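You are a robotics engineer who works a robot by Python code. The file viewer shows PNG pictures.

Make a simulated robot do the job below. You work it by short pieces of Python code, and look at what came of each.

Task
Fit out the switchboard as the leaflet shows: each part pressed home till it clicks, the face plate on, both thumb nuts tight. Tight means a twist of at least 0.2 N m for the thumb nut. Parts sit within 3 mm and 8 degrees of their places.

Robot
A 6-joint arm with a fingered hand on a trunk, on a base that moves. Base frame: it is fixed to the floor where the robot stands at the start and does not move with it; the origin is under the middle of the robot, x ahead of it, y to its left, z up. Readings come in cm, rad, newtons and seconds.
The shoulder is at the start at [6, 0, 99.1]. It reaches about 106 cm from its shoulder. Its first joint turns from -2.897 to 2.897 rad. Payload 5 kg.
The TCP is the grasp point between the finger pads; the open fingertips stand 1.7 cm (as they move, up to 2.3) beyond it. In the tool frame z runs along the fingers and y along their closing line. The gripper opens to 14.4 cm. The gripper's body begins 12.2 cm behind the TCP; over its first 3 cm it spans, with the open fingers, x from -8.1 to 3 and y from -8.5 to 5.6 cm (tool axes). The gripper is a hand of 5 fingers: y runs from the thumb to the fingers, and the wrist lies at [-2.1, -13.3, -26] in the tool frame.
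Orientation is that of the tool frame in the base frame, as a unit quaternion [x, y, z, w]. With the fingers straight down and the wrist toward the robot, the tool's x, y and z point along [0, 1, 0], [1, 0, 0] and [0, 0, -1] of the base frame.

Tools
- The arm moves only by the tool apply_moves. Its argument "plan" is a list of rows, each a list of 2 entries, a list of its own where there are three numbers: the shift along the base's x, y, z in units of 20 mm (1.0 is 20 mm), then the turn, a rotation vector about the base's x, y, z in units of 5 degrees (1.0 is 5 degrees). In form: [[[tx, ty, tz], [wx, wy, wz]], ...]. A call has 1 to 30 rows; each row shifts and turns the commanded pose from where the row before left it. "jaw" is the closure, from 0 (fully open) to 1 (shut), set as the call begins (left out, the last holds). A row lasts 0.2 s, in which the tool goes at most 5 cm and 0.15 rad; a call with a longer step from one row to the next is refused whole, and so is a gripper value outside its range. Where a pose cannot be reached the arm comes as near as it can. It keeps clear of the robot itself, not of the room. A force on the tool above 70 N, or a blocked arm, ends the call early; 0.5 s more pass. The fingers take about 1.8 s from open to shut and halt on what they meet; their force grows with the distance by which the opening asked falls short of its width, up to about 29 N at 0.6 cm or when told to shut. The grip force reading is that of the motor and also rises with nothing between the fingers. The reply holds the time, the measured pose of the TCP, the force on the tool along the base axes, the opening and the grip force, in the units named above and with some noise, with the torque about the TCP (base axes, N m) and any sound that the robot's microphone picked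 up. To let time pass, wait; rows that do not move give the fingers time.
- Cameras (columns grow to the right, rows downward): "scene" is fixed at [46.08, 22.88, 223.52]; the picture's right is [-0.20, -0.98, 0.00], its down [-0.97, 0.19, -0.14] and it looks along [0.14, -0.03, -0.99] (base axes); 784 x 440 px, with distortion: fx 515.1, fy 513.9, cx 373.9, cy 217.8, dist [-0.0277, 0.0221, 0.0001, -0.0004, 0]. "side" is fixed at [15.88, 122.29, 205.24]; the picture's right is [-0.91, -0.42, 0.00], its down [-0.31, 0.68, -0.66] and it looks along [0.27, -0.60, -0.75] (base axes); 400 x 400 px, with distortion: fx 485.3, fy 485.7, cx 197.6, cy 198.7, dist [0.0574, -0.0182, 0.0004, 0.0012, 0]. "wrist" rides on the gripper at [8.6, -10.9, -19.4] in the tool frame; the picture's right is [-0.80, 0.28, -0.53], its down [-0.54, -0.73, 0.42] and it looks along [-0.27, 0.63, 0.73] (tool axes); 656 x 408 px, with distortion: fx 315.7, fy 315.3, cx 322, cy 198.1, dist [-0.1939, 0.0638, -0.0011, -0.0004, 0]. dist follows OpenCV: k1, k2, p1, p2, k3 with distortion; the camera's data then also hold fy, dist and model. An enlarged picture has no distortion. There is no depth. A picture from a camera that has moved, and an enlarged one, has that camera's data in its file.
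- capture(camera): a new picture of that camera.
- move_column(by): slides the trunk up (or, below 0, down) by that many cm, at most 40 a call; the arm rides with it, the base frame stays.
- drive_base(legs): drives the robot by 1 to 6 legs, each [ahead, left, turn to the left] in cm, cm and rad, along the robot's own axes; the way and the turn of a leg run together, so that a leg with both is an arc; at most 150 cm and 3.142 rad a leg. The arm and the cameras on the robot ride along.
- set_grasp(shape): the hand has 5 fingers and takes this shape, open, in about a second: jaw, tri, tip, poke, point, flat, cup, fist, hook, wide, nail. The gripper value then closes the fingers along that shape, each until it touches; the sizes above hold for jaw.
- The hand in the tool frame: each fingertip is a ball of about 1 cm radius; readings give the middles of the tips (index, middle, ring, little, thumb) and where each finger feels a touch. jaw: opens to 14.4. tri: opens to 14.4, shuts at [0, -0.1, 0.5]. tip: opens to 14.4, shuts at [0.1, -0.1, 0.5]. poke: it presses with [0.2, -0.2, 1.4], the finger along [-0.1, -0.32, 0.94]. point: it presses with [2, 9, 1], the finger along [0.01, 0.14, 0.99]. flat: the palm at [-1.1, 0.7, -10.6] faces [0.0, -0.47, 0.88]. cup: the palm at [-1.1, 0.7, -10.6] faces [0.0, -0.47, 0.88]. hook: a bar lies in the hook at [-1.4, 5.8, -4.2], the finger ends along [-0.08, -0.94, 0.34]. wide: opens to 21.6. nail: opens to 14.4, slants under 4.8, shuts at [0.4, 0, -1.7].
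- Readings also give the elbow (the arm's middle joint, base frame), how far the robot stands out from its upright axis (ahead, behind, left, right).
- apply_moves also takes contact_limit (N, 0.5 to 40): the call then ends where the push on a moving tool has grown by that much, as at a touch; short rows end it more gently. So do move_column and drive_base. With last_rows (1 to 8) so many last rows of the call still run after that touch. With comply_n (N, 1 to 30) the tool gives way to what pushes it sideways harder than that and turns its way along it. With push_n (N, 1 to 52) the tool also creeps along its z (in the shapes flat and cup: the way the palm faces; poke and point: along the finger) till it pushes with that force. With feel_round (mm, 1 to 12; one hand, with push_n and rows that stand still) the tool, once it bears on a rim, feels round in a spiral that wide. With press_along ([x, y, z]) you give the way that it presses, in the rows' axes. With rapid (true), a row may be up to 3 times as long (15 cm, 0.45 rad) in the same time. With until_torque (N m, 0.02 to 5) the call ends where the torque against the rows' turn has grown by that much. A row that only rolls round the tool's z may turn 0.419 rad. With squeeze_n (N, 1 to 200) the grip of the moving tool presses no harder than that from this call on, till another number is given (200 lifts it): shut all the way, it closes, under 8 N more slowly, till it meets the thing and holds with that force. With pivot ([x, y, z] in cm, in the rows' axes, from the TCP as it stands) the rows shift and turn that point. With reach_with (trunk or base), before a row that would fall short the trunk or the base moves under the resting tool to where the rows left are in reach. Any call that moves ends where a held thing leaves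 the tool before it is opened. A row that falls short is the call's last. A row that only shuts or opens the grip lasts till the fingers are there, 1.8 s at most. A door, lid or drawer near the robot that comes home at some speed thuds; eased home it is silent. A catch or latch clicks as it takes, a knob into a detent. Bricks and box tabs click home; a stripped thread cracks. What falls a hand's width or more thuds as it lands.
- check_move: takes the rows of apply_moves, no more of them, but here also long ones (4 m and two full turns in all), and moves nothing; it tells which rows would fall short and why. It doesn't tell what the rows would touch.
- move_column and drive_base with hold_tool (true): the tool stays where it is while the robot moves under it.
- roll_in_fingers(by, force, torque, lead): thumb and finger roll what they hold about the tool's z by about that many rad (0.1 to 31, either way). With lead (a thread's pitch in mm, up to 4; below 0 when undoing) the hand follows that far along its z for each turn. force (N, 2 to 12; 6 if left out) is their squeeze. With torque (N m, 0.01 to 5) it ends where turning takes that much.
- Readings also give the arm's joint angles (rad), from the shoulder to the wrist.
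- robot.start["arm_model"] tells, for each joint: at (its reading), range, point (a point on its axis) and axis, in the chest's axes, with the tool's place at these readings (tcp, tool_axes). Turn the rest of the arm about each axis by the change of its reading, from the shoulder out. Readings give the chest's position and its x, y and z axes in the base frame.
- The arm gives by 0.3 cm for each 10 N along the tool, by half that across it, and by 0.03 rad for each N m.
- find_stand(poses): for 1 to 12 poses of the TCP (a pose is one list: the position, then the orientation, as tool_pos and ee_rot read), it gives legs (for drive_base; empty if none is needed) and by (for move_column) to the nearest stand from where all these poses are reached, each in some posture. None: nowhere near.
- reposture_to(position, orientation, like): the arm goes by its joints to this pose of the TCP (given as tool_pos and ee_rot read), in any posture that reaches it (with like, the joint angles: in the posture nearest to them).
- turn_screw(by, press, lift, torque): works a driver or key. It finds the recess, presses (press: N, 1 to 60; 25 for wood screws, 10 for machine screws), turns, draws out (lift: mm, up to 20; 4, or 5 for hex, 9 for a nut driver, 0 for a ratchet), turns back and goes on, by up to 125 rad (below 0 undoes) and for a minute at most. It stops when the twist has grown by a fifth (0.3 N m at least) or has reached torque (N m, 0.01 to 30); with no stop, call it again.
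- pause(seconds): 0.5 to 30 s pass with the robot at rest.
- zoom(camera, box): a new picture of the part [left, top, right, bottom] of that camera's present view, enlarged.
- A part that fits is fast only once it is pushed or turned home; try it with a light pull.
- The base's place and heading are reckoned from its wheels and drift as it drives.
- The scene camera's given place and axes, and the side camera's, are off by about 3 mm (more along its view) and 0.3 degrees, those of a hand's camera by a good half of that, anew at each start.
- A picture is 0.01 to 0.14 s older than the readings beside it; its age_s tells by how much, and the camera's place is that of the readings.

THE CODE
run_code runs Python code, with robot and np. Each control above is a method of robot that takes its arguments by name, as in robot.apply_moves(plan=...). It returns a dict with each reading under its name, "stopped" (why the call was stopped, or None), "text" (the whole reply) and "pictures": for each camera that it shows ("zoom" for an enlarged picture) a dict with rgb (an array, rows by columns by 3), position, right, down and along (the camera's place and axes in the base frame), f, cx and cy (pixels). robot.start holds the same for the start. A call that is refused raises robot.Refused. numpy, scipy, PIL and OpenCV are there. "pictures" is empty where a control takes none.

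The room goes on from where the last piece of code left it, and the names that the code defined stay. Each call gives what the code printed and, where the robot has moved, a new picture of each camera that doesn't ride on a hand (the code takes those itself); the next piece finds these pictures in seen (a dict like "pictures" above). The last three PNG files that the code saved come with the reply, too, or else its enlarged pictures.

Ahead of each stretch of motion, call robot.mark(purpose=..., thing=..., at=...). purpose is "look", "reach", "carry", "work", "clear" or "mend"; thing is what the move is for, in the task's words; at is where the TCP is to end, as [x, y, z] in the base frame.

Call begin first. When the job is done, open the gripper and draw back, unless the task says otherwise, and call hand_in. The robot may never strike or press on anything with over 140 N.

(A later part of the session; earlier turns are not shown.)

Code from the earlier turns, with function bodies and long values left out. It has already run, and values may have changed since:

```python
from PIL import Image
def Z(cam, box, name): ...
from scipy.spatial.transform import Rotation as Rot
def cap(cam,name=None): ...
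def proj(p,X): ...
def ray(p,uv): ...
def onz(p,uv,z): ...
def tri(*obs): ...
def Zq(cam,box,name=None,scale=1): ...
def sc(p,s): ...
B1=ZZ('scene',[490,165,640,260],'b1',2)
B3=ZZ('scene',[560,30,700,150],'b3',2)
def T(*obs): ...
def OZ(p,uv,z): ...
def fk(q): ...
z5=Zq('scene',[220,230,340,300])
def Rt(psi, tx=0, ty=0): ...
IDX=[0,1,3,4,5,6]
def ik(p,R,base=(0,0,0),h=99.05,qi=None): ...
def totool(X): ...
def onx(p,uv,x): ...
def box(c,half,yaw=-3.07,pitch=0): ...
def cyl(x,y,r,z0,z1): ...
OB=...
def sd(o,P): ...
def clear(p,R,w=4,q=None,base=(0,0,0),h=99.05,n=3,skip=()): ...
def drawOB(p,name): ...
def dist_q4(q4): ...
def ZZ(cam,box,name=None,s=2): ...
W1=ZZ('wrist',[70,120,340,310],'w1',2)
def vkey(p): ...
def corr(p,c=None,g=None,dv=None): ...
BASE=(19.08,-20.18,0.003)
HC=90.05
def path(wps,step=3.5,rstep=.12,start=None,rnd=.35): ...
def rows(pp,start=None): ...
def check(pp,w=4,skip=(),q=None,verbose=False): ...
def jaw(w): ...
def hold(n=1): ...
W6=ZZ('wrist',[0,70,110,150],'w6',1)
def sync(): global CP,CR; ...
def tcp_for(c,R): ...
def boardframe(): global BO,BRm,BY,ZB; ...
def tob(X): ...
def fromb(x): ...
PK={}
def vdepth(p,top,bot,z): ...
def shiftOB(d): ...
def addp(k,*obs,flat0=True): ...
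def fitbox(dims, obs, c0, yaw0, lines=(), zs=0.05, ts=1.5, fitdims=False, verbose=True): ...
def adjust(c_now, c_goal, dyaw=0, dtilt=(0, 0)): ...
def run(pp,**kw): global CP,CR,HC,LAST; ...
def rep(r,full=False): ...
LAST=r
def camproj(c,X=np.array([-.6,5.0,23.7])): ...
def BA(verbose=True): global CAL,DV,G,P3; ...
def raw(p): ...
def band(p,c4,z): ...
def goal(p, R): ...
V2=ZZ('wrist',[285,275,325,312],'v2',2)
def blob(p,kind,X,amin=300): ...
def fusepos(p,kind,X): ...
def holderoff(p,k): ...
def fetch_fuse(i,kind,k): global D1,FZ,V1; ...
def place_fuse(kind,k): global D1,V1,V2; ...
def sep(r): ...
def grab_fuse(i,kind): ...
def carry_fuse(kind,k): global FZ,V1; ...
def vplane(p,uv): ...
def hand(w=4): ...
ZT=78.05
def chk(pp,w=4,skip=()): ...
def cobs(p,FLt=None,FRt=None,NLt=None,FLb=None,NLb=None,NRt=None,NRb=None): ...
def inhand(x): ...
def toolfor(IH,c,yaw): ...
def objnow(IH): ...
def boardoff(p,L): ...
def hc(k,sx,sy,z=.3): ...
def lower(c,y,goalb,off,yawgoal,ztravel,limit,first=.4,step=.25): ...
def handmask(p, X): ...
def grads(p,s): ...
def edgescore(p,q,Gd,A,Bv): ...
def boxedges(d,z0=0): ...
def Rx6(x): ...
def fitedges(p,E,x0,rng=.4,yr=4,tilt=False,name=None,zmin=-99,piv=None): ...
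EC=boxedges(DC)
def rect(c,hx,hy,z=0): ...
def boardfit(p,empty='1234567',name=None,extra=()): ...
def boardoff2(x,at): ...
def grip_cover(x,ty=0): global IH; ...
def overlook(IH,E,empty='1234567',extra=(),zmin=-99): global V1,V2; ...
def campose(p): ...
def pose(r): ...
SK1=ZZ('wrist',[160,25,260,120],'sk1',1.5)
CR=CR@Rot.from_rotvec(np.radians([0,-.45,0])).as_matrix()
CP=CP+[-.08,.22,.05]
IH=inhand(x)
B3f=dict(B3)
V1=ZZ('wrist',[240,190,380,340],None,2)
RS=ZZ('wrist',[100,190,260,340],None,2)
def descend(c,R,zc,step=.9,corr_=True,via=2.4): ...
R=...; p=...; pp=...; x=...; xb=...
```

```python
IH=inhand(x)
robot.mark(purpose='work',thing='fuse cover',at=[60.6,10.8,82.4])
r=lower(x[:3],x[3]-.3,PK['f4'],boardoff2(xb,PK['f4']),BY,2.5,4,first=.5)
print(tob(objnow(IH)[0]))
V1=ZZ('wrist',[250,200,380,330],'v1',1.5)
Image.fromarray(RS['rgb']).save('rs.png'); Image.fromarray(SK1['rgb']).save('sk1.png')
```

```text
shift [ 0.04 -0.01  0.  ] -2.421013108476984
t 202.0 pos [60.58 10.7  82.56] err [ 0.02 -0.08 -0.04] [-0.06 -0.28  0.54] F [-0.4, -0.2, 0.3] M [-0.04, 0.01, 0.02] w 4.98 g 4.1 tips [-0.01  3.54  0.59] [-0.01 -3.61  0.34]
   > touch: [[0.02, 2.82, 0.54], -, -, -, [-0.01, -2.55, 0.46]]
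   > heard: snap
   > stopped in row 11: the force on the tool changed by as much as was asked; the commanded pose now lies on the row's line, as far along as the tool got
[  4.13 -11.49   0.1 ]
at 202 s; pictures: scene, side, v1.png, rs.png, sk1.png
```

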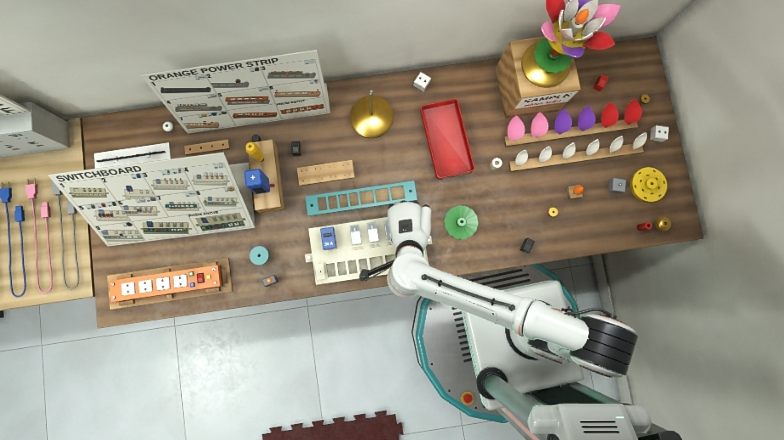

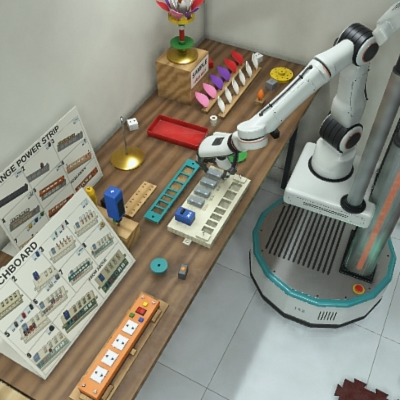

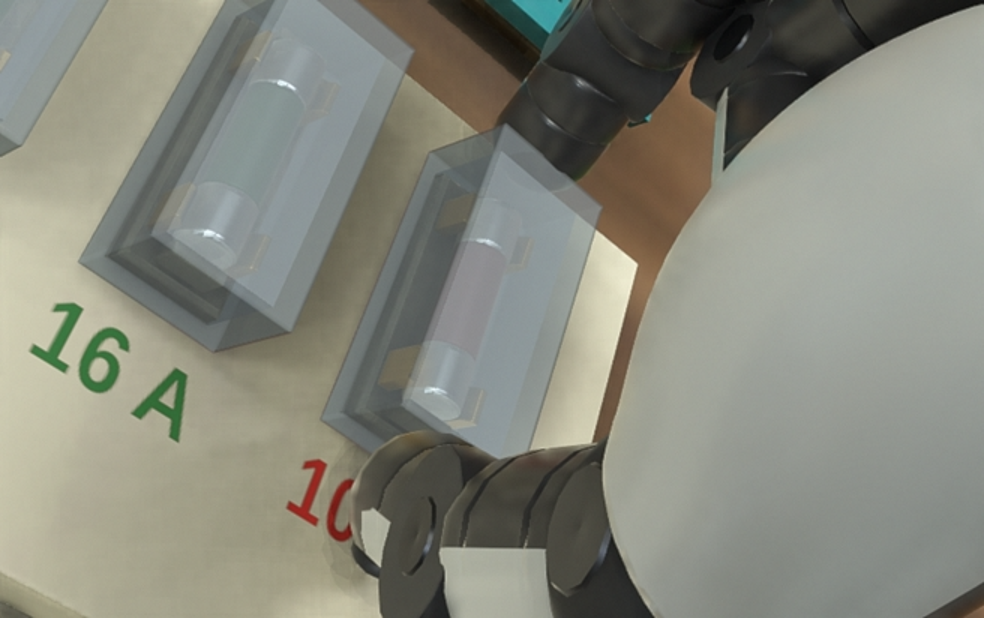

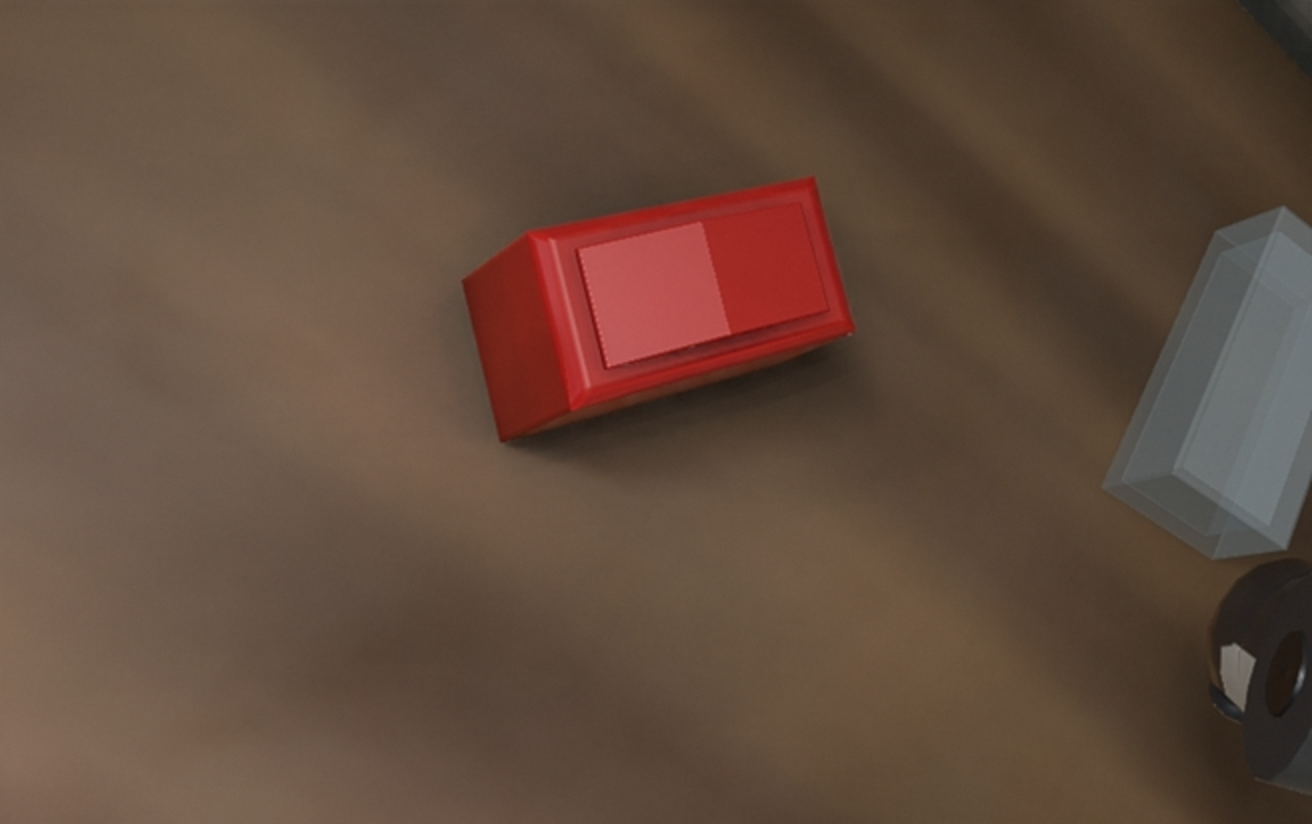

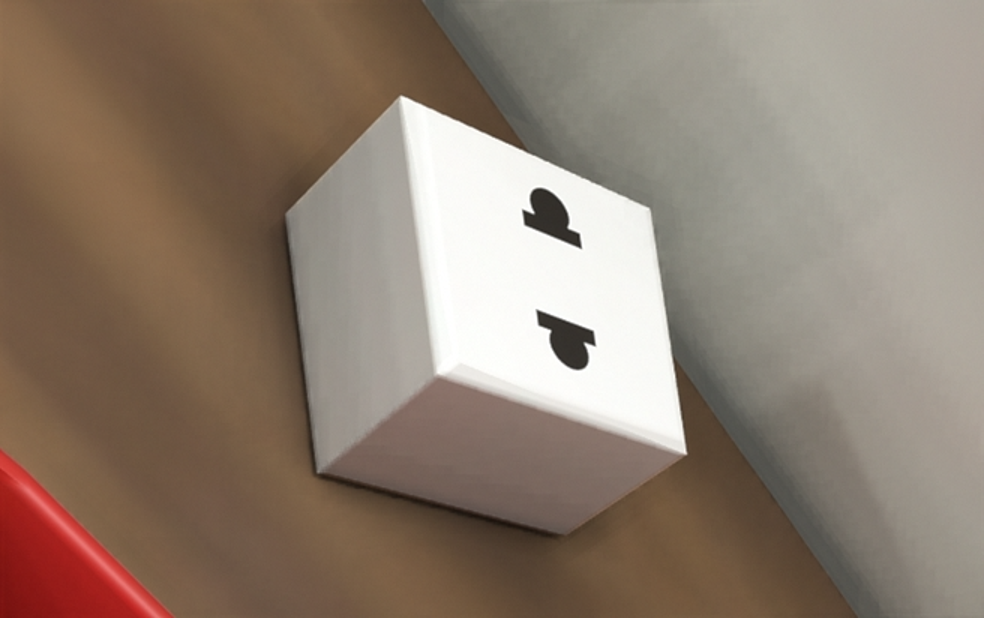

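```python
robot.mark(purpose='clear',thing='fuse cover',at=[60.6,10.8,86])
r=run(hold(1),jaw=jaw(6.3))
xr=fitbox(np.array([3.55,2.2,2.85]),cobs(RS,(815,177),(855,332),(530,232),None,(462,282),(571,411),(502,442)),(91.4,-54.1,ZT+.03),-40,fitdims=True,ts=.05,zs=.03); DS=xr[6:9]
xk=fitbox(np.array([3.55,3.55,2.9]),cobs(SK1,(401,95),(651,208),(439,375),(285,216),(318,473),(687,455),(565,535)),(102,-2.6,ZT+.03),47,fitdims=True,ts=.05,zs=.03); DK=xk[6:9]
xs1=fitbox(DS,cobs(W6,(188,59),(341,135),(0,190),None,(62,304),(173,267),(214,369))+[(W6,(1,-1,0),(363,240))],(89.4,37.1,ZT+.03),-10,ts=.05,zs=.03)
ES=boxedges(DS); EK=boxedges(DK)
xs2=fitedges(B1,ES,[48.9,-21.3,ZT+.03,-39,0,0],rng=.6,yr=6)
z5s=sc(z5,2); xi=fitedges(z5s,ES,[53.6,50.6,ZT+.03,101,0,0],rng=.6,yr=6,name='e0')
xg=fitedges(W1,EK,[60.5,-50.6,ZT+.03,-20,0,0],rng=.6,yr=6)
xk2=fitedges(B3,EK,[72.9,-66.7,ZT+.03,71,0,0],rng=.6,yr=6)
OB['covers']=box(fromb([4.08,-4.2,1]),(2.7,8.5,1.05))
for n,c,cands in [('sw2',xs2,[(xs2[3]-90,0,2.9),(xs2[3]+90,0,2.9),(xs2[3]+180,0,4.6),(xs2[3]-180,0,4.6)]),('sw1',xs1,[(xs1[3],20,4.6),(xs1[3],25,4.6),(xs1[3],30,4.6),(xs1[3]+90,0,3),(xs1[3]+90,-15,3)]),('red',xr,[(xr[3],0,4.6),(xr[3],8,4.6)]),('ind',xi,[(xi[3],0,4.6),(xi[3]-180,0,4.6)])]:
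    for psi,ty,w in cands:
        R=Rt(psi,0,ty); p=tcp_for(np.r_[c[:2],ZT+2.85],R); qi=np.array([.0,.3,0,1.8,-.5,1,1.5 if psi<-60 or ty>15 else -1.5]); q,e=ik(p,R,BASE,HC,qi)
        print(n,round(psi),ty,q[IDX],round(e,1),clear(p,R,w,q,BASE,HC,n=3,skip=('table',)))
for k,psi,ty in [('2',-93,0),('2',87,0),('1',-3,25),('2',-3,25),('1',-3,0),('3',-3,8),('4',-3,0)]:
    R=Rt(psi,0,ty); p=tcp_for(fromb(PK[k]+[0,0,1.5]),R); q,e=ik(p,R,BASE,HC,[-1,.3,0,1.8,-.8,1,1.5 if psi<60 else -1.5]); print(k,psi,ty,q[IDX],round(e,1),clear(p,R,3.6,q,BASE,HC,n=3,skip=('table',)))
```

```text
t 203.5 pos [60.57 10.7  82.56] err [ 0.02 -0.08 -0.04] [-0.03 -0.28  0.54] F [0.2, 0.1, 0.1] M [-0.02, 0.01, 0.02] w 6.38 g 0.0 tips [-0.03  4.34  0.58] [ 0.02 -4.33  0.44]
   > mean force: [0.11, -0.17, 0.07]
fit [ 91.25 -54.2   78.08 -39.14  -0.    -0.     3.59   2.19   2.88] res [-0.5  0.5  0.4 -0.1 -0.6  0.3  0.5 -0.6  0.7 -0.4 -0.6  0.4  0.  -0.  -0.   0.4 -0.1  0.3]
fit [101.99  -2.83  78.08  46.45   0.    -0.     3.61   3.62   2.91] res [-0.1  0.8 -0.4  0.3 -0.  -0.4  0.1 -0.9  0.2  0.2  0.7 -0.7 -0.5  0.7  0.1  0.  -0.1  0.6  0.7  0.1]
fit [89.42 36.9  78.08 -8.77 -0.   -0.  ] res [-0.2  1.5 -1.3  0.2  0.1 -0.5 -1.9 -1.1  0.5 -0.4  1.4  0.1  1.3  0.3  0.1 -0.  -0.1]
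  edges [ 48.97 -21.31  78.08 -38.61   0.     0.  ] moved [ 0.07 -0.01  0.    0.39  0.    0.  ] n 210 score 0.383
  edges [ 53.73  50.82  78.08 100.26   0.     0.  ] moved [ 0.13  0.22  0.   -0.74  0.    0.  ] n 210 score 0.267
  edges [ 60.48 -50.55  78.08 -19.89   0.     0.  ] moved [-0.02  0.05  0.    0.11  0.    0.  ] n 252 score 0.293
  edges [ 72.94 -66.73  78.08  70.69   0.     0.  ] moved [ 0.04 -0.03  0.   -0.31  0.    0.  ] n 252 score 0.447
sw2 -129 0 [-0.33 -0.25  2.37 -0.96  1.94  2.04] 0.0 [(9.0, 'board', 'tip'), (10.8, 'green', 'thumb'), (16.4, 'pB1', 'cam')]
sw2 51 0 [ 0.61 -0.53  2.56  0.25  1.45 -2.2 ] 1.6 [(9.0, 'board', 'tip'), (10.6, 'green', 'idx'), (13.7, 'flame', 'curl')]
sw2 141 0 [ 0.05 -0.19  2.3  -0.33  1.79 -2.99] 5.1 [(9.0, 'board', 'tip'), (9.7, 'green', 'curl'), (13.9, 'flame', 'thumb')]
sw2 -219 0 [ 0.22 -0.12  2.25 -0.37  1.96  2.89] 0.0 [(9.0, 'board', 'tip'), (9.7, 'green', 'curl'), (13.9, 'flame', 'thumb')]
sw1 -9 20 [-0.77  0.81  1.01 -0.72  0.84  1.1 ] 0.0 [(2.8, 'blue', 'cam'), (4.1, 'stand', 'tip'), (5.3, 'leaf2', 'idx')]
sw1 -9 25 [-0.75  0.76  1.13 -0.67  0.68  1.2 ] 0.0 [(4.1, 'stand', 'tip'), (4.5, 'blue', 'cam'), (5.3, 'leaf2', 'idx')]
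sw1 -9 30 [-0.73  0.72  1.22 -0.64  0.53  1.29] 0.0 [(4.1, 'stand', 'tip'), (5.3, 'leaf2', 'idx'), (6.3, 'blue', 'cam')]
sw1 81 0 [-0.59  1.24  0.21  0.09  1.4  -1.28] 1.7 [(0.1, 'stand', 'curl'), (2.3, 'yellow', 'idx'), (3.6, 'leaf2', 'curl')]
sw1 81 -15 [-0.66  0.99  0.66  0.07  1.03 -1.26] 0.0 [(0.1, 'stand', 'idx'), (1.4, 'yellow', 'idx'), (4.0, 'blue', 'palm')]
red -39 0 [ 0.47  0.54  1.41 -0.41  0.67  0.2 ] 0.0 [(2.5, 'lampleaf', 'cam'), (2.5, 'pA5', 'thumb'), (3.0, 'lamp', 'arm')]
red -39 8 [ 0.53  0.52  1.44 -0.12  0.6   0.03] 0.0 [(2.1, 'pA5', 'thumb'), (2.7, 'pA6', 'curl'), (3.3, 'pA4', 'thumb')]
ind 100 0 [-1.05  0.73  1.1   0.26  1.01 -1.22] 0.0 [(4.4, 'teal', 'tip'), (7.7, 'board', 'thumb'), (11.5, 'breaker', 'thumb')]
ind -80 0 [-1.3   1.22  0.21 -1.44  2.63  1.46] 7.2 [(4.5, 'teal', 'tip'), (7.6, 'board', 'idx'), (11.4, 'breaker', 'idx')]
2 -93 0 [-1.18  0.81  0.94 -1.34  2.66  1.66] 0.0 [(1.9, 'board', 'idx'), (4.2, 'breaker', 'thumb'), (4.5, 'covers', 'idx')]
2 87 0 [-0.9   0.17  1.9   0.45  0.72 -1.24] 0.0 [(1.9, 'board', 'idx'), (2.2, 'breaker', 'curl'), (4.8, 'covers', 'tip')]
1 -3 25 [-1.23  0.11  2.07 -1.17  0.72  1.99] 0.0 [(0.6, 'breaker', 'idx'), (1.9, 'board', 'idx'), (2.0, 'covers', 'curl')]
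2 -3 25 [-1.21  0.03  2.15 -1.18  0.69  2.  ] 0.0 [(1.0, 'breaker', 'idx'), (1.8, 'covers', 'curl'), (1.9, 'board', 'idx')]
1 -3 0 [-1.29  0.34  1.67 -1.08  1.29  1.32] 0.0 [(0.6, 'breaker', 'idx'), (1.9, 'board', 'idx'), (4.5, 'covers', 'curl')]
3 -3 8 [-1.24  0.1   1.99 -1.06  1.04  1.53] 0.0 [(1.4, 'covers', 'idx'), (1.9, 'board', 'idx'), (2.8, 'breaker', 'idx')]
4 -3 0 [-1.25  0.11  1.97 -1.08  1.19  1.37] 0.0 [(1.2, 'covers', 'idx'), (1.9, 'board', 'idx'), (5.2, 'breaker', 'idx')]
at 204 s; pictures: scene, side, e0.png
```

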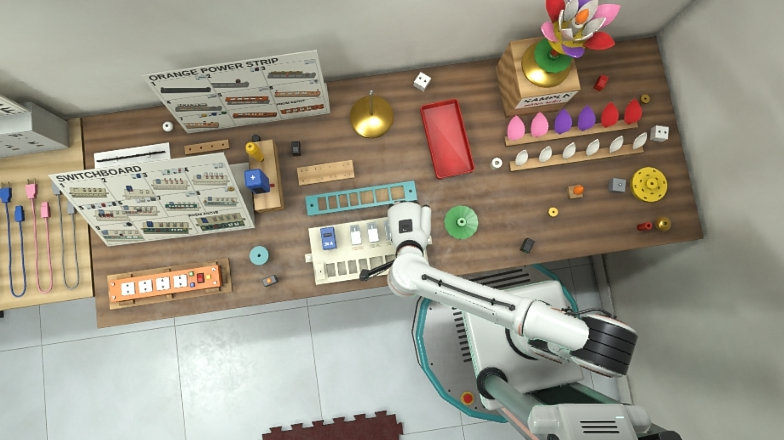

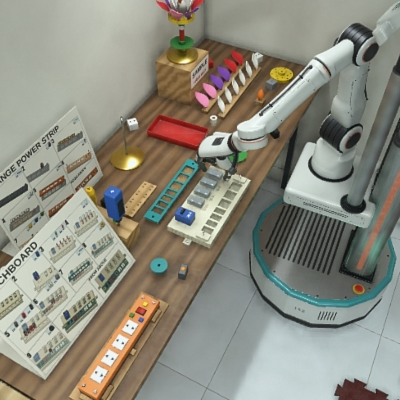

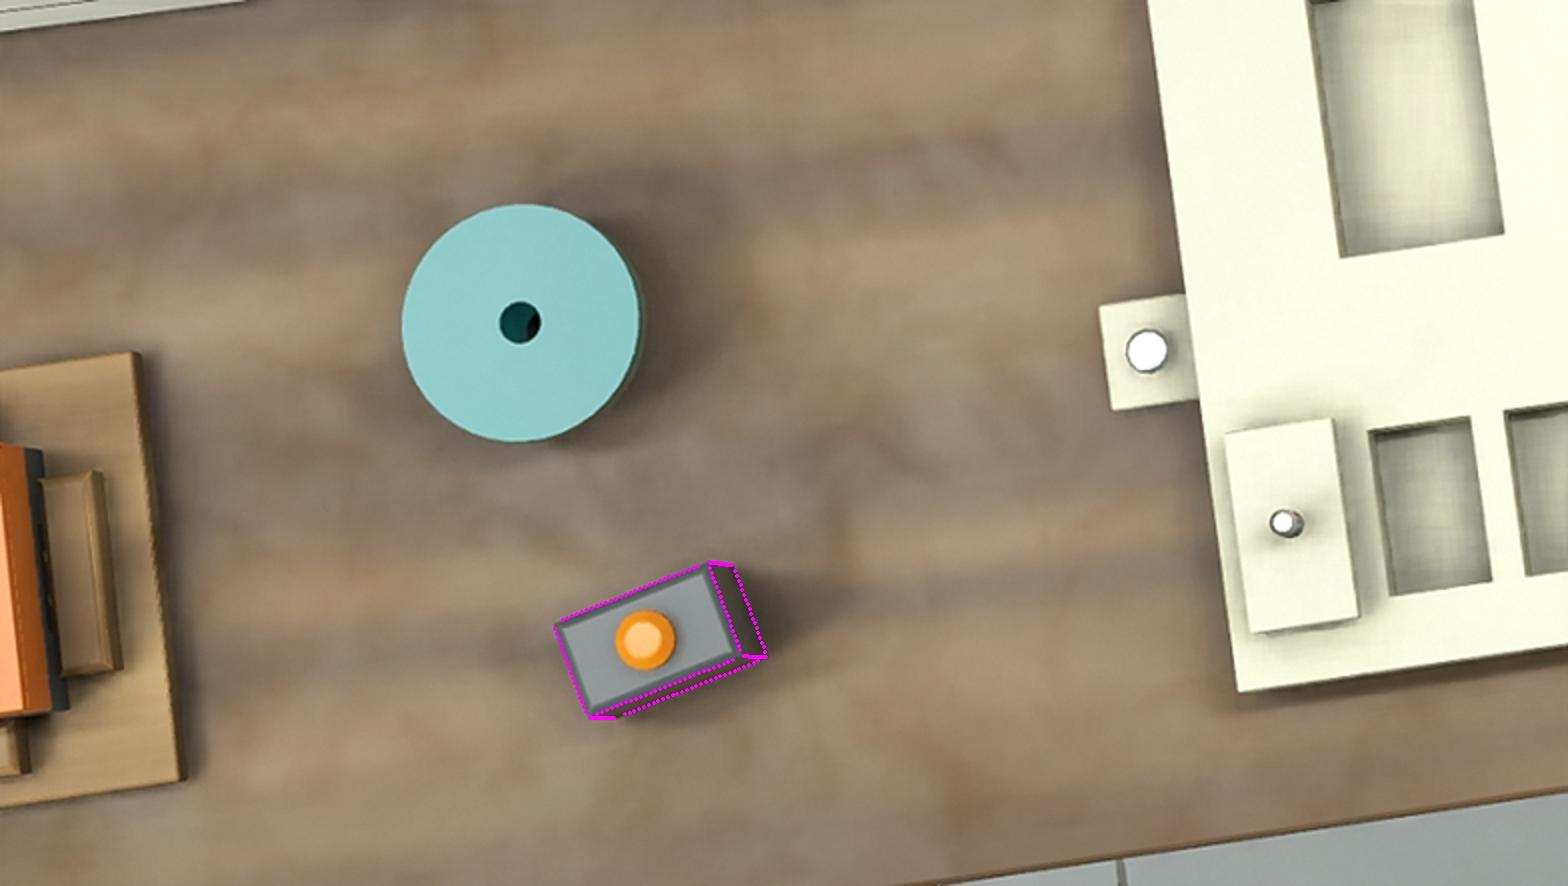

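```python
OB['breaker']=box(fromb(PK['brk']+[0,0,1.5]),(2.9,1.8,1.5)); OB['lever']=box(fromb(PK['brk']+[.9,0,3.4]),(.4,1.2,.45))
R=Rt(xs2[3]-90); p=tcp_for(xs2[:3],R); p[2]=84.3
robot.mark(purpose='reach',thing='black switch',at=[float(p[0]),float(p[1]),81.2])
pp0=path([(CP+[0,0,3.3],CR)],step=1.7)
pp=path([((60,-4,88),Rt(-60)),((54,-16,88),Rt(-110)),(p+[0,0,2],R),(p,R)],step=3,rstep=.14,start=pp0[-1])
R2=Rt(BY-90); p2=tcp_for(fromb(PK['2']+[0,0,1.5]),R2)
ppb=path([(p-[0,0,3],R),(p+[0,0,4],R),((55,5,89),Rt(-105)),(p2+[0,0,6],R2),(p2,R2)],step=14,rstep=.6,start=pp[-1])
print(robot.check_move(plan=rows(pp0+pp[1::2]+ppb))['text'])
if chk(pp0+pp,6.3):
    run(pp0); r=run(pp,jaw=jaw(3.3))
    V1=ZZ('wrist',[240,200,380,340],None,1.5)
    x=fitedges(V1,ES,xs2,name='e0',rng=.4)
```

```text
would fall short: row 16 (row 16: joint 5 at its end (1 is at the shoulder); short by 1.9 cm and 0.017 rad; another posture of the arm reaches the last pose; with reach_with the robot looks for a place from which the rows are in reach)
fingertips at the last pose, as now bent (base frame): [[52.7, 26.2, 81.6], [51.6, 31.0, 89.0], [49.4, 31.6, 90.4], [47.8, 31.8, 91.0], [53.1, 34.8, 81.8]]
rows 20 ikerr 0.00 maxdq 0.08 min|q6| 1.25 qend [-0.33 -0.29  2.32 -1.02  2.05  1.95] [(0.9, 'covers', 'tip', (61, 11, 84)), (3.8, 'board', 'idx', (61, 11, 84)), (5.5, 'green', 'tip', (60, 2, 87)), (6.0, 'table', 'idx', (61, 11, 84))]
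every row is in reach
t 204.4 pos [60.46 10.84 85.87] err [-0.1   0.06 -0.03] [ 0.01 -0.22  0.41] F [0.2, -0.2, 0.7] M [0.01, 0.0, -0.01] w 6.39 g 0.1 tips [-0.03  4.34  0.58] [ 0.02 -4.33  0.44]
t 208.5 pos [ 48.79 -21.39  84.3 ] err [-0.07  0.02 -0.  ] [-0.15  0.3   0.06] F [0.2, -0.5, 0.3] M [0.03, -0.02, 0.0] w 3.48 g 0.0 tips [-0.02  2.73  0.45] [ 0.03 -2.82  0.37]
  edges [ 48.96 -21.41  78.08 -39.9    0.     0.  ] moved [-0.01 -0.1   0.   -1.29  0.    0.  ] n 156 score 0.356
at 208 s; pictures: scene, side, e0.png
```

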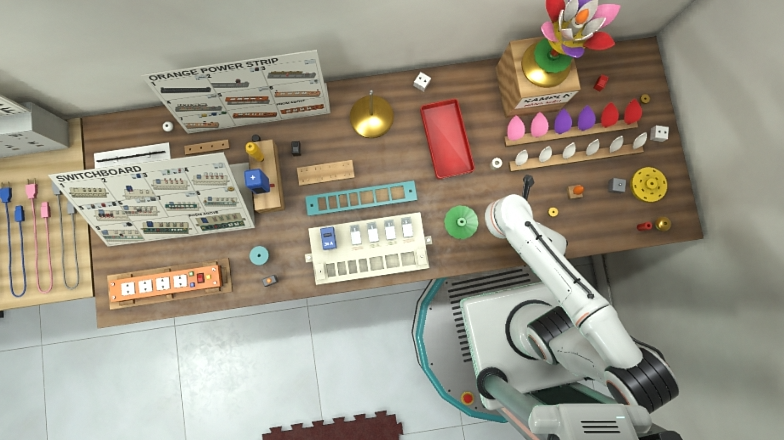

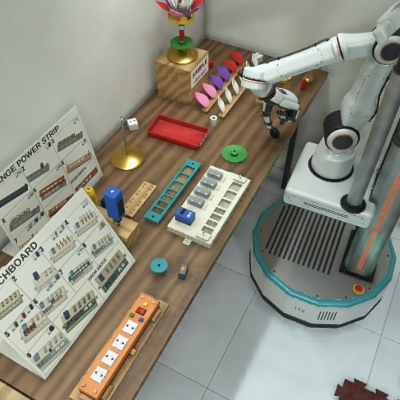

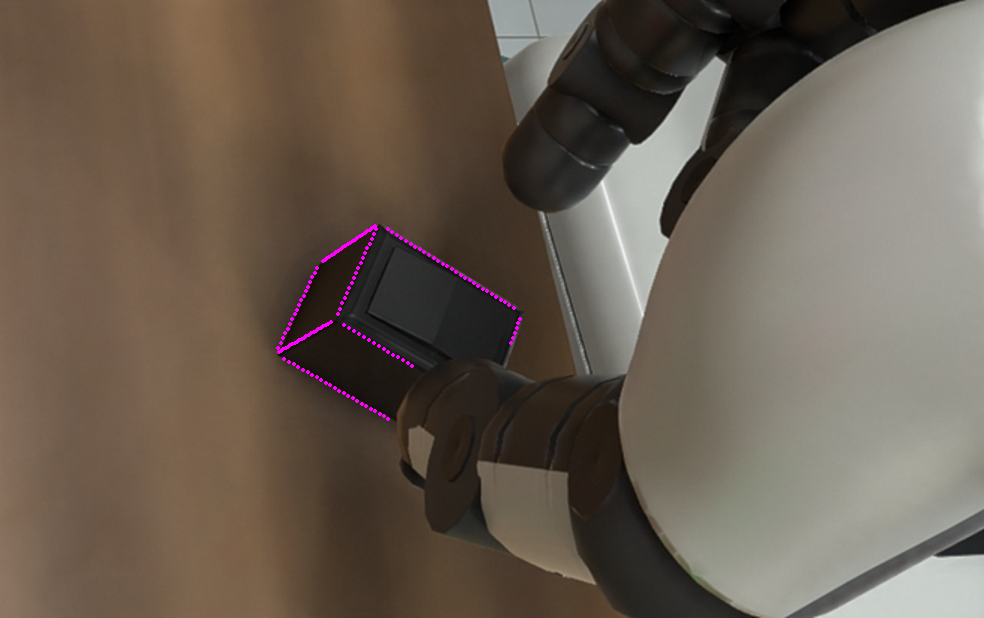

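```python
for ty in(0,8,15):
    R=Rt(x[3]-90,0,ty); q,e=ik(tcp_for(np.r_[x[:2],ZT+2.7],R),R,BASE,HC,LAST['joint angles']); s=[ty,q[IDX],round(e,1),clear(tcp_for(np.r_[x[:2],ZT+2.7],R),R,3.3,n=1)]
    for z in(1.3,5.5):
        R2=Rt(BY-90,0,ty); q,e=ik(tcp_for(fromb(PK['2']+[0,0,z]),R2),R2,BASE,HC,[-1.1,.8,0,1,-1.3,2.5,1.6]); s+=[q[IDX],round(e,1)]
    print(*s,robot.check_move(plan=rows([(tcp_for(np.r_[x[:2],ZT+2.7],R),R),(tcp_for(np.r_[x[:2],ZT+8],R),R)]))['text'][:60])
```

```text
0 [-0.32 -0.24  2.36 -0.95  1.94  2.05] 0.0 [(3.1, 'table', 'idx')] [-1.17  0.81  0.94 -1.34  2.66  1.66] 0.0 [-1.18  0.77  0.9  -1.52  2.85  1.47] 0.4 every row is in reach
fingertips at the last pose, as now be
8 [-0.42 -0.29  2.42 -0.99  1.91  2.23] 0.0 [(3.1, 'table', 'idx')] [-1.23  0.76  1.03 -1.3   2.51  1.88] 0.0 [-1.23  0.75  0.95 -1.49  2.73  1.67] 0.0 every row is in reach
fingertips at the last pose, as now be
15 [-0.52 -0.31  2.46 -1.02  1.9   2.39] 0.0 [(3.1, 'table', 'idx')] [-1.27  0.74  1.09 -1.3   2.43  2.05] 0.0 [-1.27  0.72  1.02 -1.45  2.6   1.87] 0.0 every row is in reach
fingertips at the last pose, as now be
at 208 s; pictures: scene, side
```

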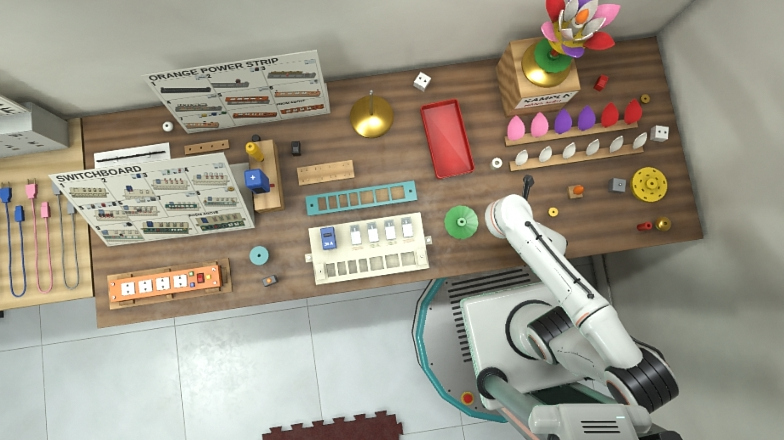

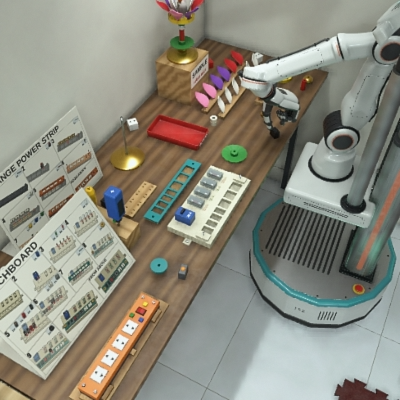

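```python
def grip(x,E,psi,ty,zc,sq,tx=0):
    global IH,XG
    R=Rt(psi,tx,ty); r=descend(x,R,zc); r=run(hold(5),jaw=1,squeeze_n=sq)
    V=ZZ('wrist',[250,200,380,330],None,1.5); XG=fitedges(V,E,x,name='e0',tilt=True,piv=[0,0,1]); IH=inhand(XG); print('in hand',IH[0],'sep',sep(r))
    return sep(r)
s=grip(x,ES,x[3]-90,8,ZT+2.6,8)
if 3.4<s<4.4:
    p,R=toolfor(IH,fromb(PK['2']+[0,0,.8]),BY)
    robot.mark(purpose='carry',thing='black switch',at=[float(p[0]),float(p[1]),82.1])
    pp=path([(CP+[0,0,3.5],CR),((53,-8,87.5),Rt(-118,0,8)),((55,10,88.3),Rt(-102,0,8)),(p+[0,-5,2],R),(p,R)],step=3.0,rstep=.14)
    if chk(pp,2.2):
        r=run(pp); x,xb=overlook(IH,ES,'134567'); print(tob(x[:3]),boardoff2(xb,PK['2']))
```

```text
clear [(9.0, 'board', 'tip'), (10.5, 'green', 'thumb'), (17.0, 'flamebox', 'idx')]
t 209.9 pos [ 48.63 -21.38  81.1 ] err [-0.2   0.1  -0.04] [-0.46  0.19  0.07] F [-0.2, 0.4, -1.0] M [0.0, -0.01, -0.02] w 3.48 g 0.1 tips [-0.02  2.73  0.45] [ 0.03 -2.82  0.37]
t 212.0 pos [ 48.63 -21.37  81.12] err [-0.2   0.11 -0.02] [-0.42  0.2   0.09] F [0.1, 1.1, 0.0] M [0.0, -0.01, -0.01] w 2.02 g 8.4 tips [0.07 1.83 0.64] [-0.02 -2.05  0.39]
   > mean force: [0.13, 0.13, 0.05]
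   > touch: [[-0.05, 1.05, 0.48], -, -, -, [0.02, -1.08, 0.41]]
  edges [ 48.83 -21.5   78.08 -37.64   1.21  -0.63] moved [-0.13 -0.09  0.    2.26  1.21 -0.63] n 127 score 0.349
in hand [-0.2  -0.05  3.04] sep 3.88
rows 21 ikerr 0.00 maxdq 0.13 min|q6| 1.96 qend [-1.23  0.81  0.92 -1.52  2.78  1.67] [(3.9, 'board', 'idx', (53, 31, 84)), (4.5, 'covers', 'tip', (55, 7, 88)), (4.5, 'table', 'idx', (49, -21, 83)), (4.7, 'breaker', 'tip', (53, 29, 85))]
every row is in reach
t 216.7 pos [52.74 30.76 84.04] err [-0.09  0.08 -0.12] [-0.3  -0.01  0.12] F [-0.3, -0.2, 0.7] M [-0.02, -0.01, -0.05] w 2.02 g 7.4 tips [0.07 1.83 0.64] [-0.02 -2.05  0.39]
   > touch: [[-0.05, 1.07, 0.49], -, -, -, [0.06, -1.09, 0.38]]
  edges [53.02 30.72 81.   -3.1   0.25 -0.3 ] moved [ 0.03  0.04 -0.   -0.1   0.54 -0.3 ] n 130 score 0.372
  edges [57.24 22.28 80.33 -3.18  0.    0.  ] moved [ 0.1  -0.02  0.   -0.06  0.    0.  ] n 302 score 0.350
[-4.57  8.19  0.67] [ 0.11 -0.01  0.  ]
at 217 s; pictures: scene, side, e0.png, e1.png, e2.png
```

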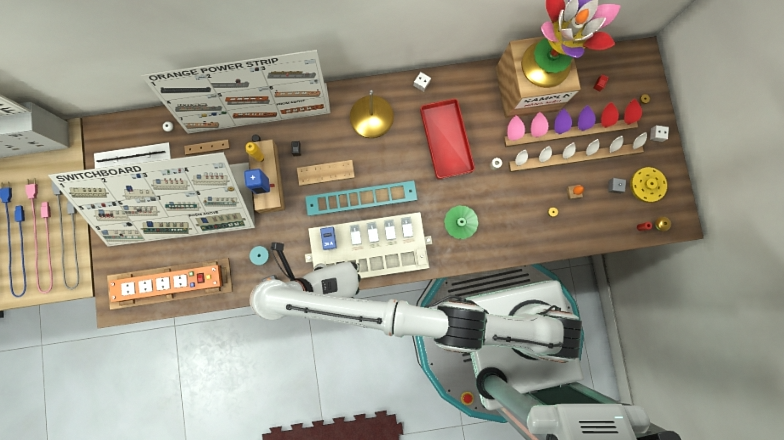

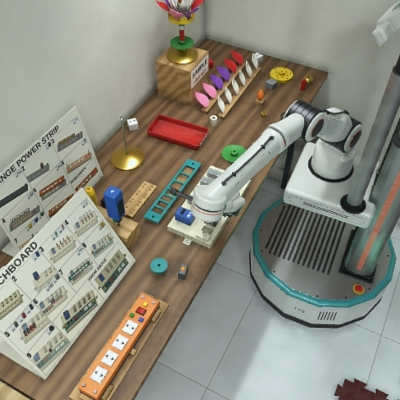

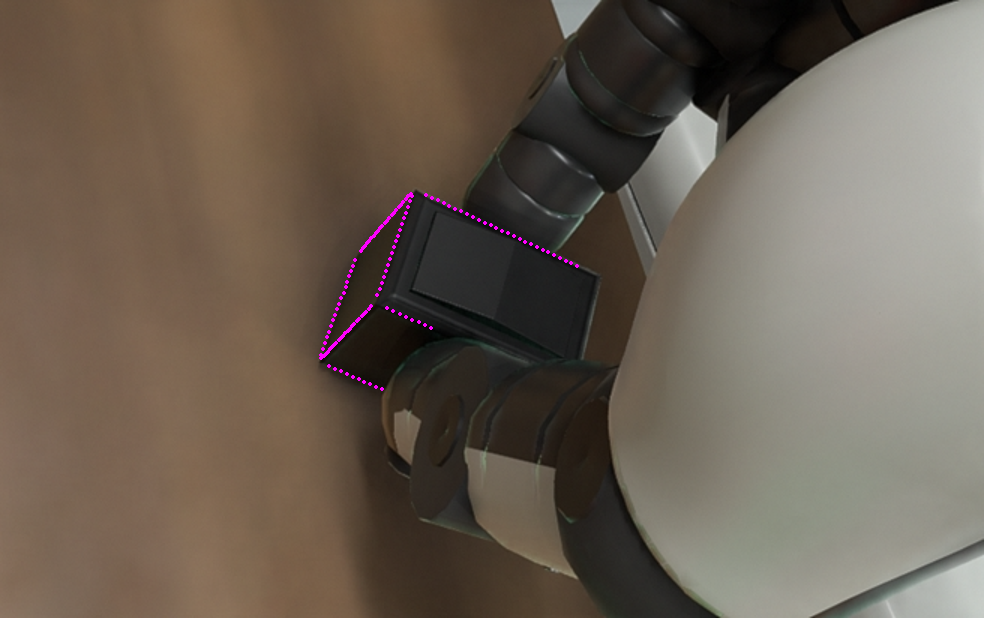

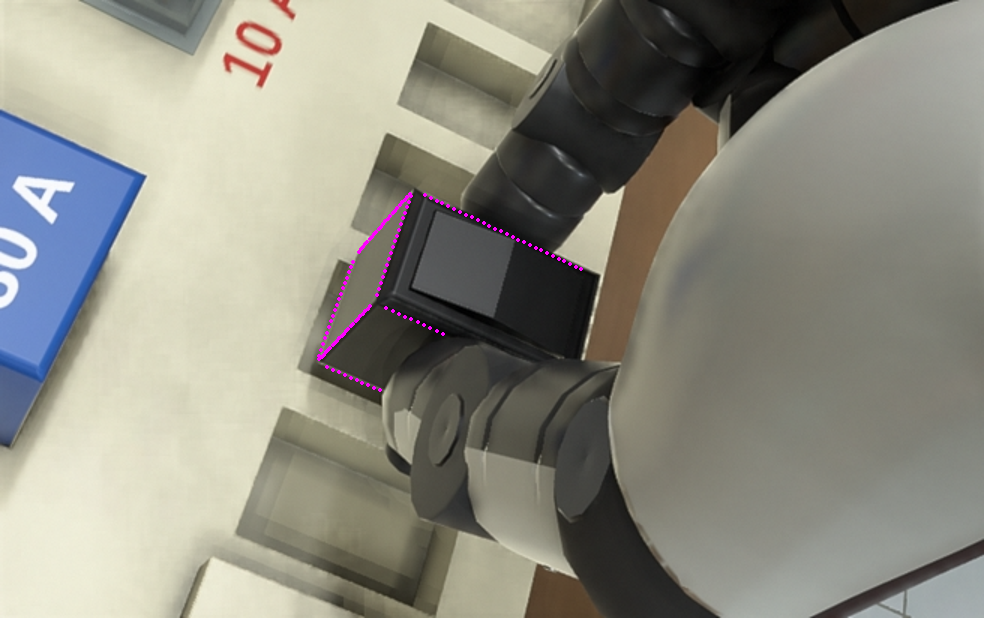

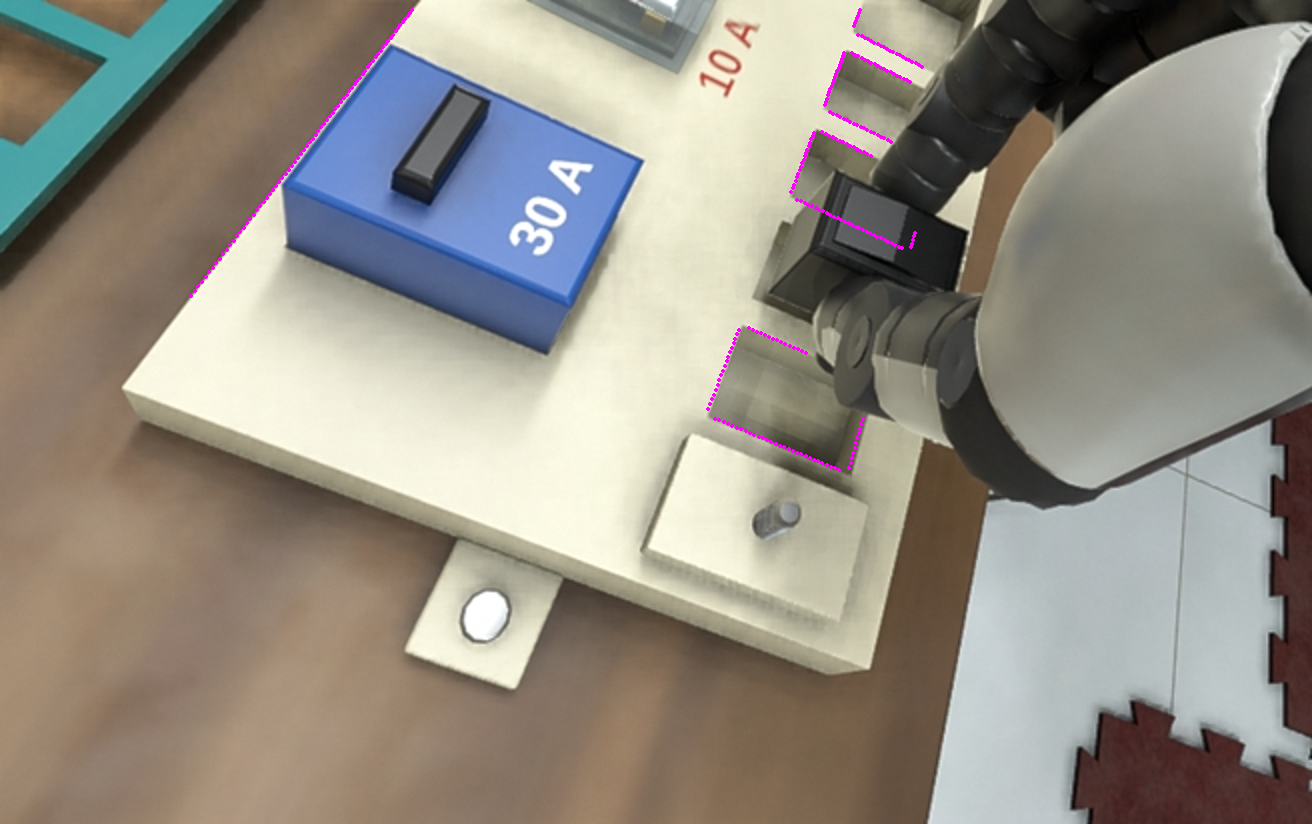

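```python
VSL=V2; IH=inhand(x)
robot.mark(purpose='work',thing='black switch',at=[53.0,30.6,82.0])
r=lower(x[:3],x[3],PK['2'],boardoff2(xb,PK['2']),BY,2.6,6,first=.3)
print(tob(objnow(IH)[0]))
V1=ZZ('wrist',[250,200,380,330],'v1',1.5)
```

```text
shift [ 0.17 -0.11  0.  ] -0.020028946238426215
t 218.7 pos [52.74 30.6  82.91] err [-0.25  0.03 -0.14] [-0.2   0.06  0.1 ] F [-0.1, -0.2, 0.1] M [-0.02, 0.0, 0.03] w 2.1 g 7.4 tips [0.07 1.92 0.54] [-0.02 -2.05  0.39]
   > touch: [[0.01, 1.09, 0.44], -, -, -, [0.05, -1.13, 0.39]]
   > stopped in row 8: the force on the tool changed by as much as was asked; the commanded pose now lies on the row's line, as far along as the tool got
[-4.56  8.03 -0.45]
at 219 s; pictures: scene, side, v1.png
```

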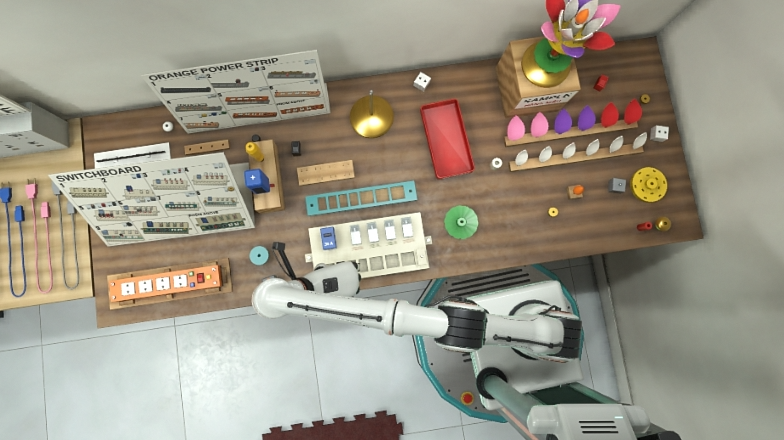

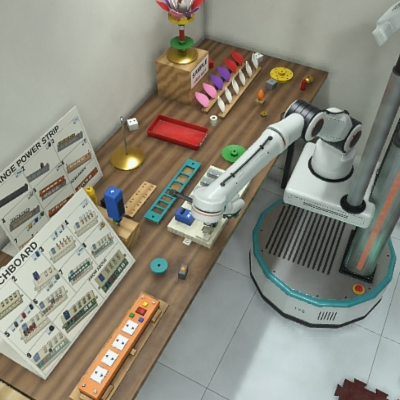

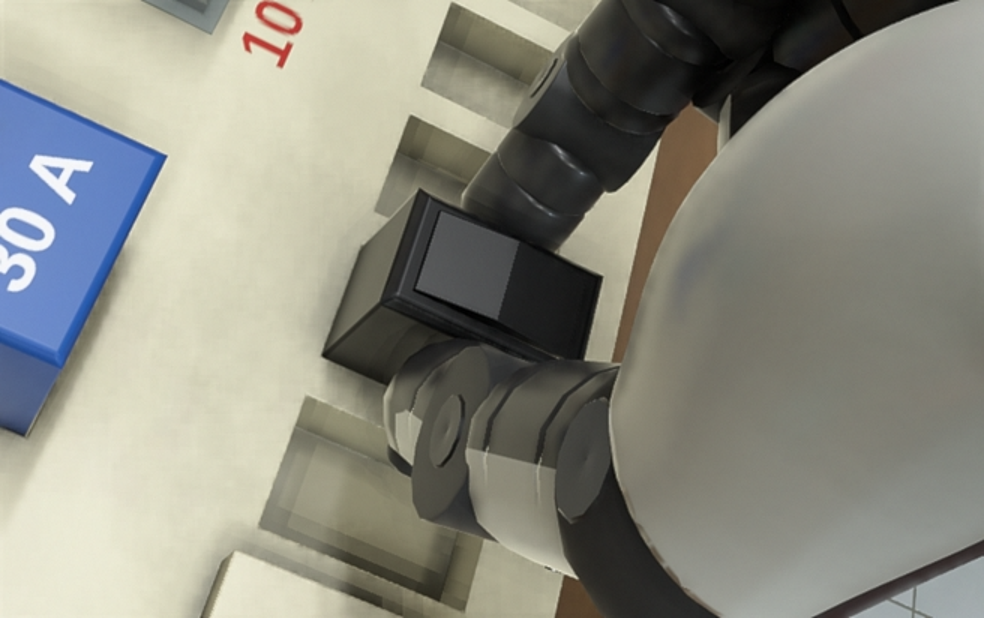

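```python
r=run(path([(CP+[0,0,-1.7],CR)],step=.25),contact_limit=13)
print(tob(objnow(IH)[0]))
V1=ZZ('wrist',[250,200,380,330],'v1',1.5)
```

```text
t 220.6 pos [52.69 30.67 81.94] err [-0.3   0.09  0.59] [ 0.04 -0.11  0.15] F [-0.9, -0.8, 11.2] M [0.01, -0.04, 0.02] w 2.17 g 8.1 tips [0.07 1.92 0.54] [-0.04 -1.97  0.26]
   > touch: [[-0.01, 1.3, 0.65], -, -, -, [0.03, -1.21, 0.56]]
   > heard: snap
[-4.61  8.11 -1.42]
at 221 s; pictures: scene, side, v1.png
```

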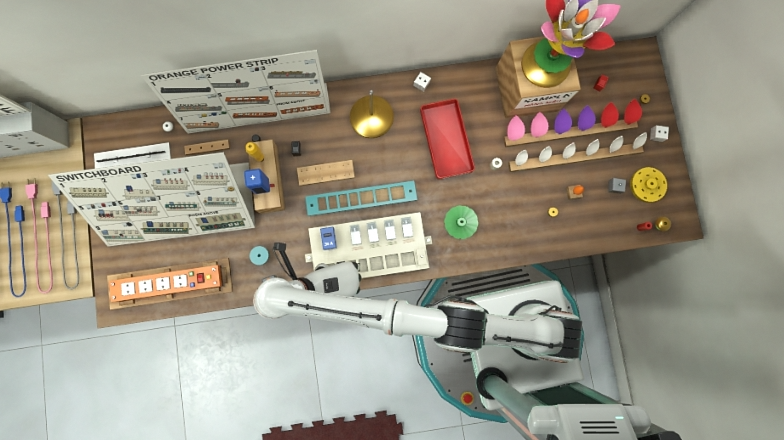

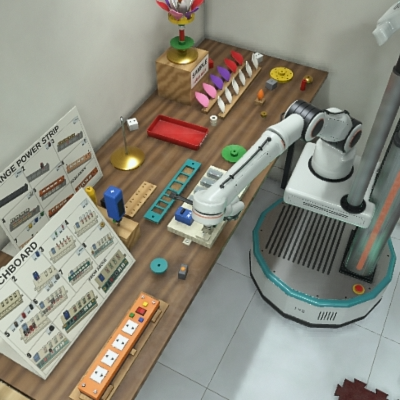

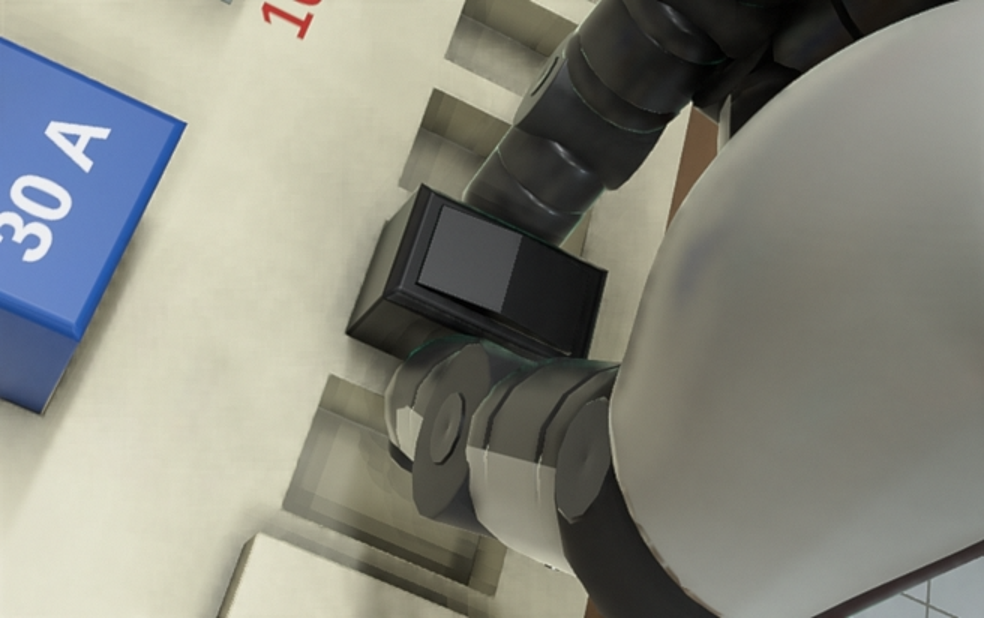

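```python
print('shoulder over board',vdepth(V1,(346,333),(386,293),ZB),tob(OZ(V1,(346,333),ZB)))
robot.mark(purpose='clear',thing='black switch',at=[52.8,30,85.5])
r=run([(CP+[0,0,.7],CR)]); r=run(hold(1),jaw=jaw(3.2))
R=Rt(xs1[3],0,25); p=tcp_for(np.r_[xs1[:2],83.8],R)
robot.mark(purpose='reach',thing='black switch',at=[float(p[0]),float(p[1]),81.3])
OB['sw']=box(fromb(PK['2']+[0,0,.9]),(1.8,1.1,.95))
pp0=path([(CP+[0,0,2.6],CR)],step=1.4)
pp=path([((55,27,87),Rt(-80,0,10)),((68,27,89),Rt(-40,0,20)),((83,31,88),Rt(-12,0,25)),(p+[0,-1,2],R),(p,R)],step=3,rstep=.14,start=pp0[-1])
if chk(pp0+pp,4.7):
    run(pp0); r=run(pp,jaw=jaw(4.6))
    V1=ZZ('wrist',[240,190,380,340],None,1.5)
    x=fitedges(V1,ES,xs1,name='e0',rng=.4); w=cap('wrist','w')
```

```text
shoulder over board (np.float64(1.8899999999999997), np.float64(1.2381114832548945)) [-2.86  9.15  0.  ]
t 221.1 pos [52.8  30.69 82.01] err [-0.2   0.12 -0.04] [-0.18  0.11  0.07] F [-1.5, -0.6, -0.9] M [0.04, 0.0, 0.0] w 2.15 g 7.7 tips [0.07 1.92 0.54] [-0.04 -1.97  0.26]
   > touch: [[0.13, 1.12, 0.55], -, -, -, [0.03, -0.95, 0.33]]
t 222.6 pos [52.85 30.65 82.04] err [-0.14  0.08 -0.01] [-0.13 -0.02  0.14] F [0.4, 0.5, -0.3] M [0.01, 0.0, -0.01] w 3.42 g 0.0 tips [0.05 2.72 0.6 ] [-0.05 -2.8   0.37]
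   > mean force: [-0.34, -0.18, -0.62]
rows 19 ikerr 0.00 maxdq 0.23 min|q6| 0.72 qend [-0.75  0.74  1.09 -0.65  0.75  1.13] [(1.4, 'sw', 'tip', (53, 31, 83)), (2.7, 'lever', 'tip', (64, 27, 88)), (2.8, 'breaker', 'tip', (59, 27, 88)), (3.1, 'board', 'idx', (53, 31, 83))]
every row is in reach
t 223.5 pos [52.89 30.62 84.62] err [-0.1   0.05 -0.03] [-0.03  0.11  0.18] F [0.3, 0.6, -0.3] M [-0.04, 0.02, -0.01] w 3.42 g 0.0 tips [0.05 2.72 0.6 ] [-0.05 -2.8   0.37]
t 228.0 pos [89.48 36.86 84.26] err [-0.05  0.21  0.02] [-0.06 -0.33 -0.12] F [0.5, -0.3, 0.9] M [-0.01, 0.01, 0.0] w 4.69 g 0.1 tips [-0.02  3.31  0.66] [ 0.01 -3.5   0.45]
  edges [89.51 37.11 78.08 -8.77 -0.   -0.  ] moved [ 0.09  0.2   0.   -0.01  0.    0.  ] n 58 score 0.344
at 228 s; pictures: scene, side, e0.png, w.png
```

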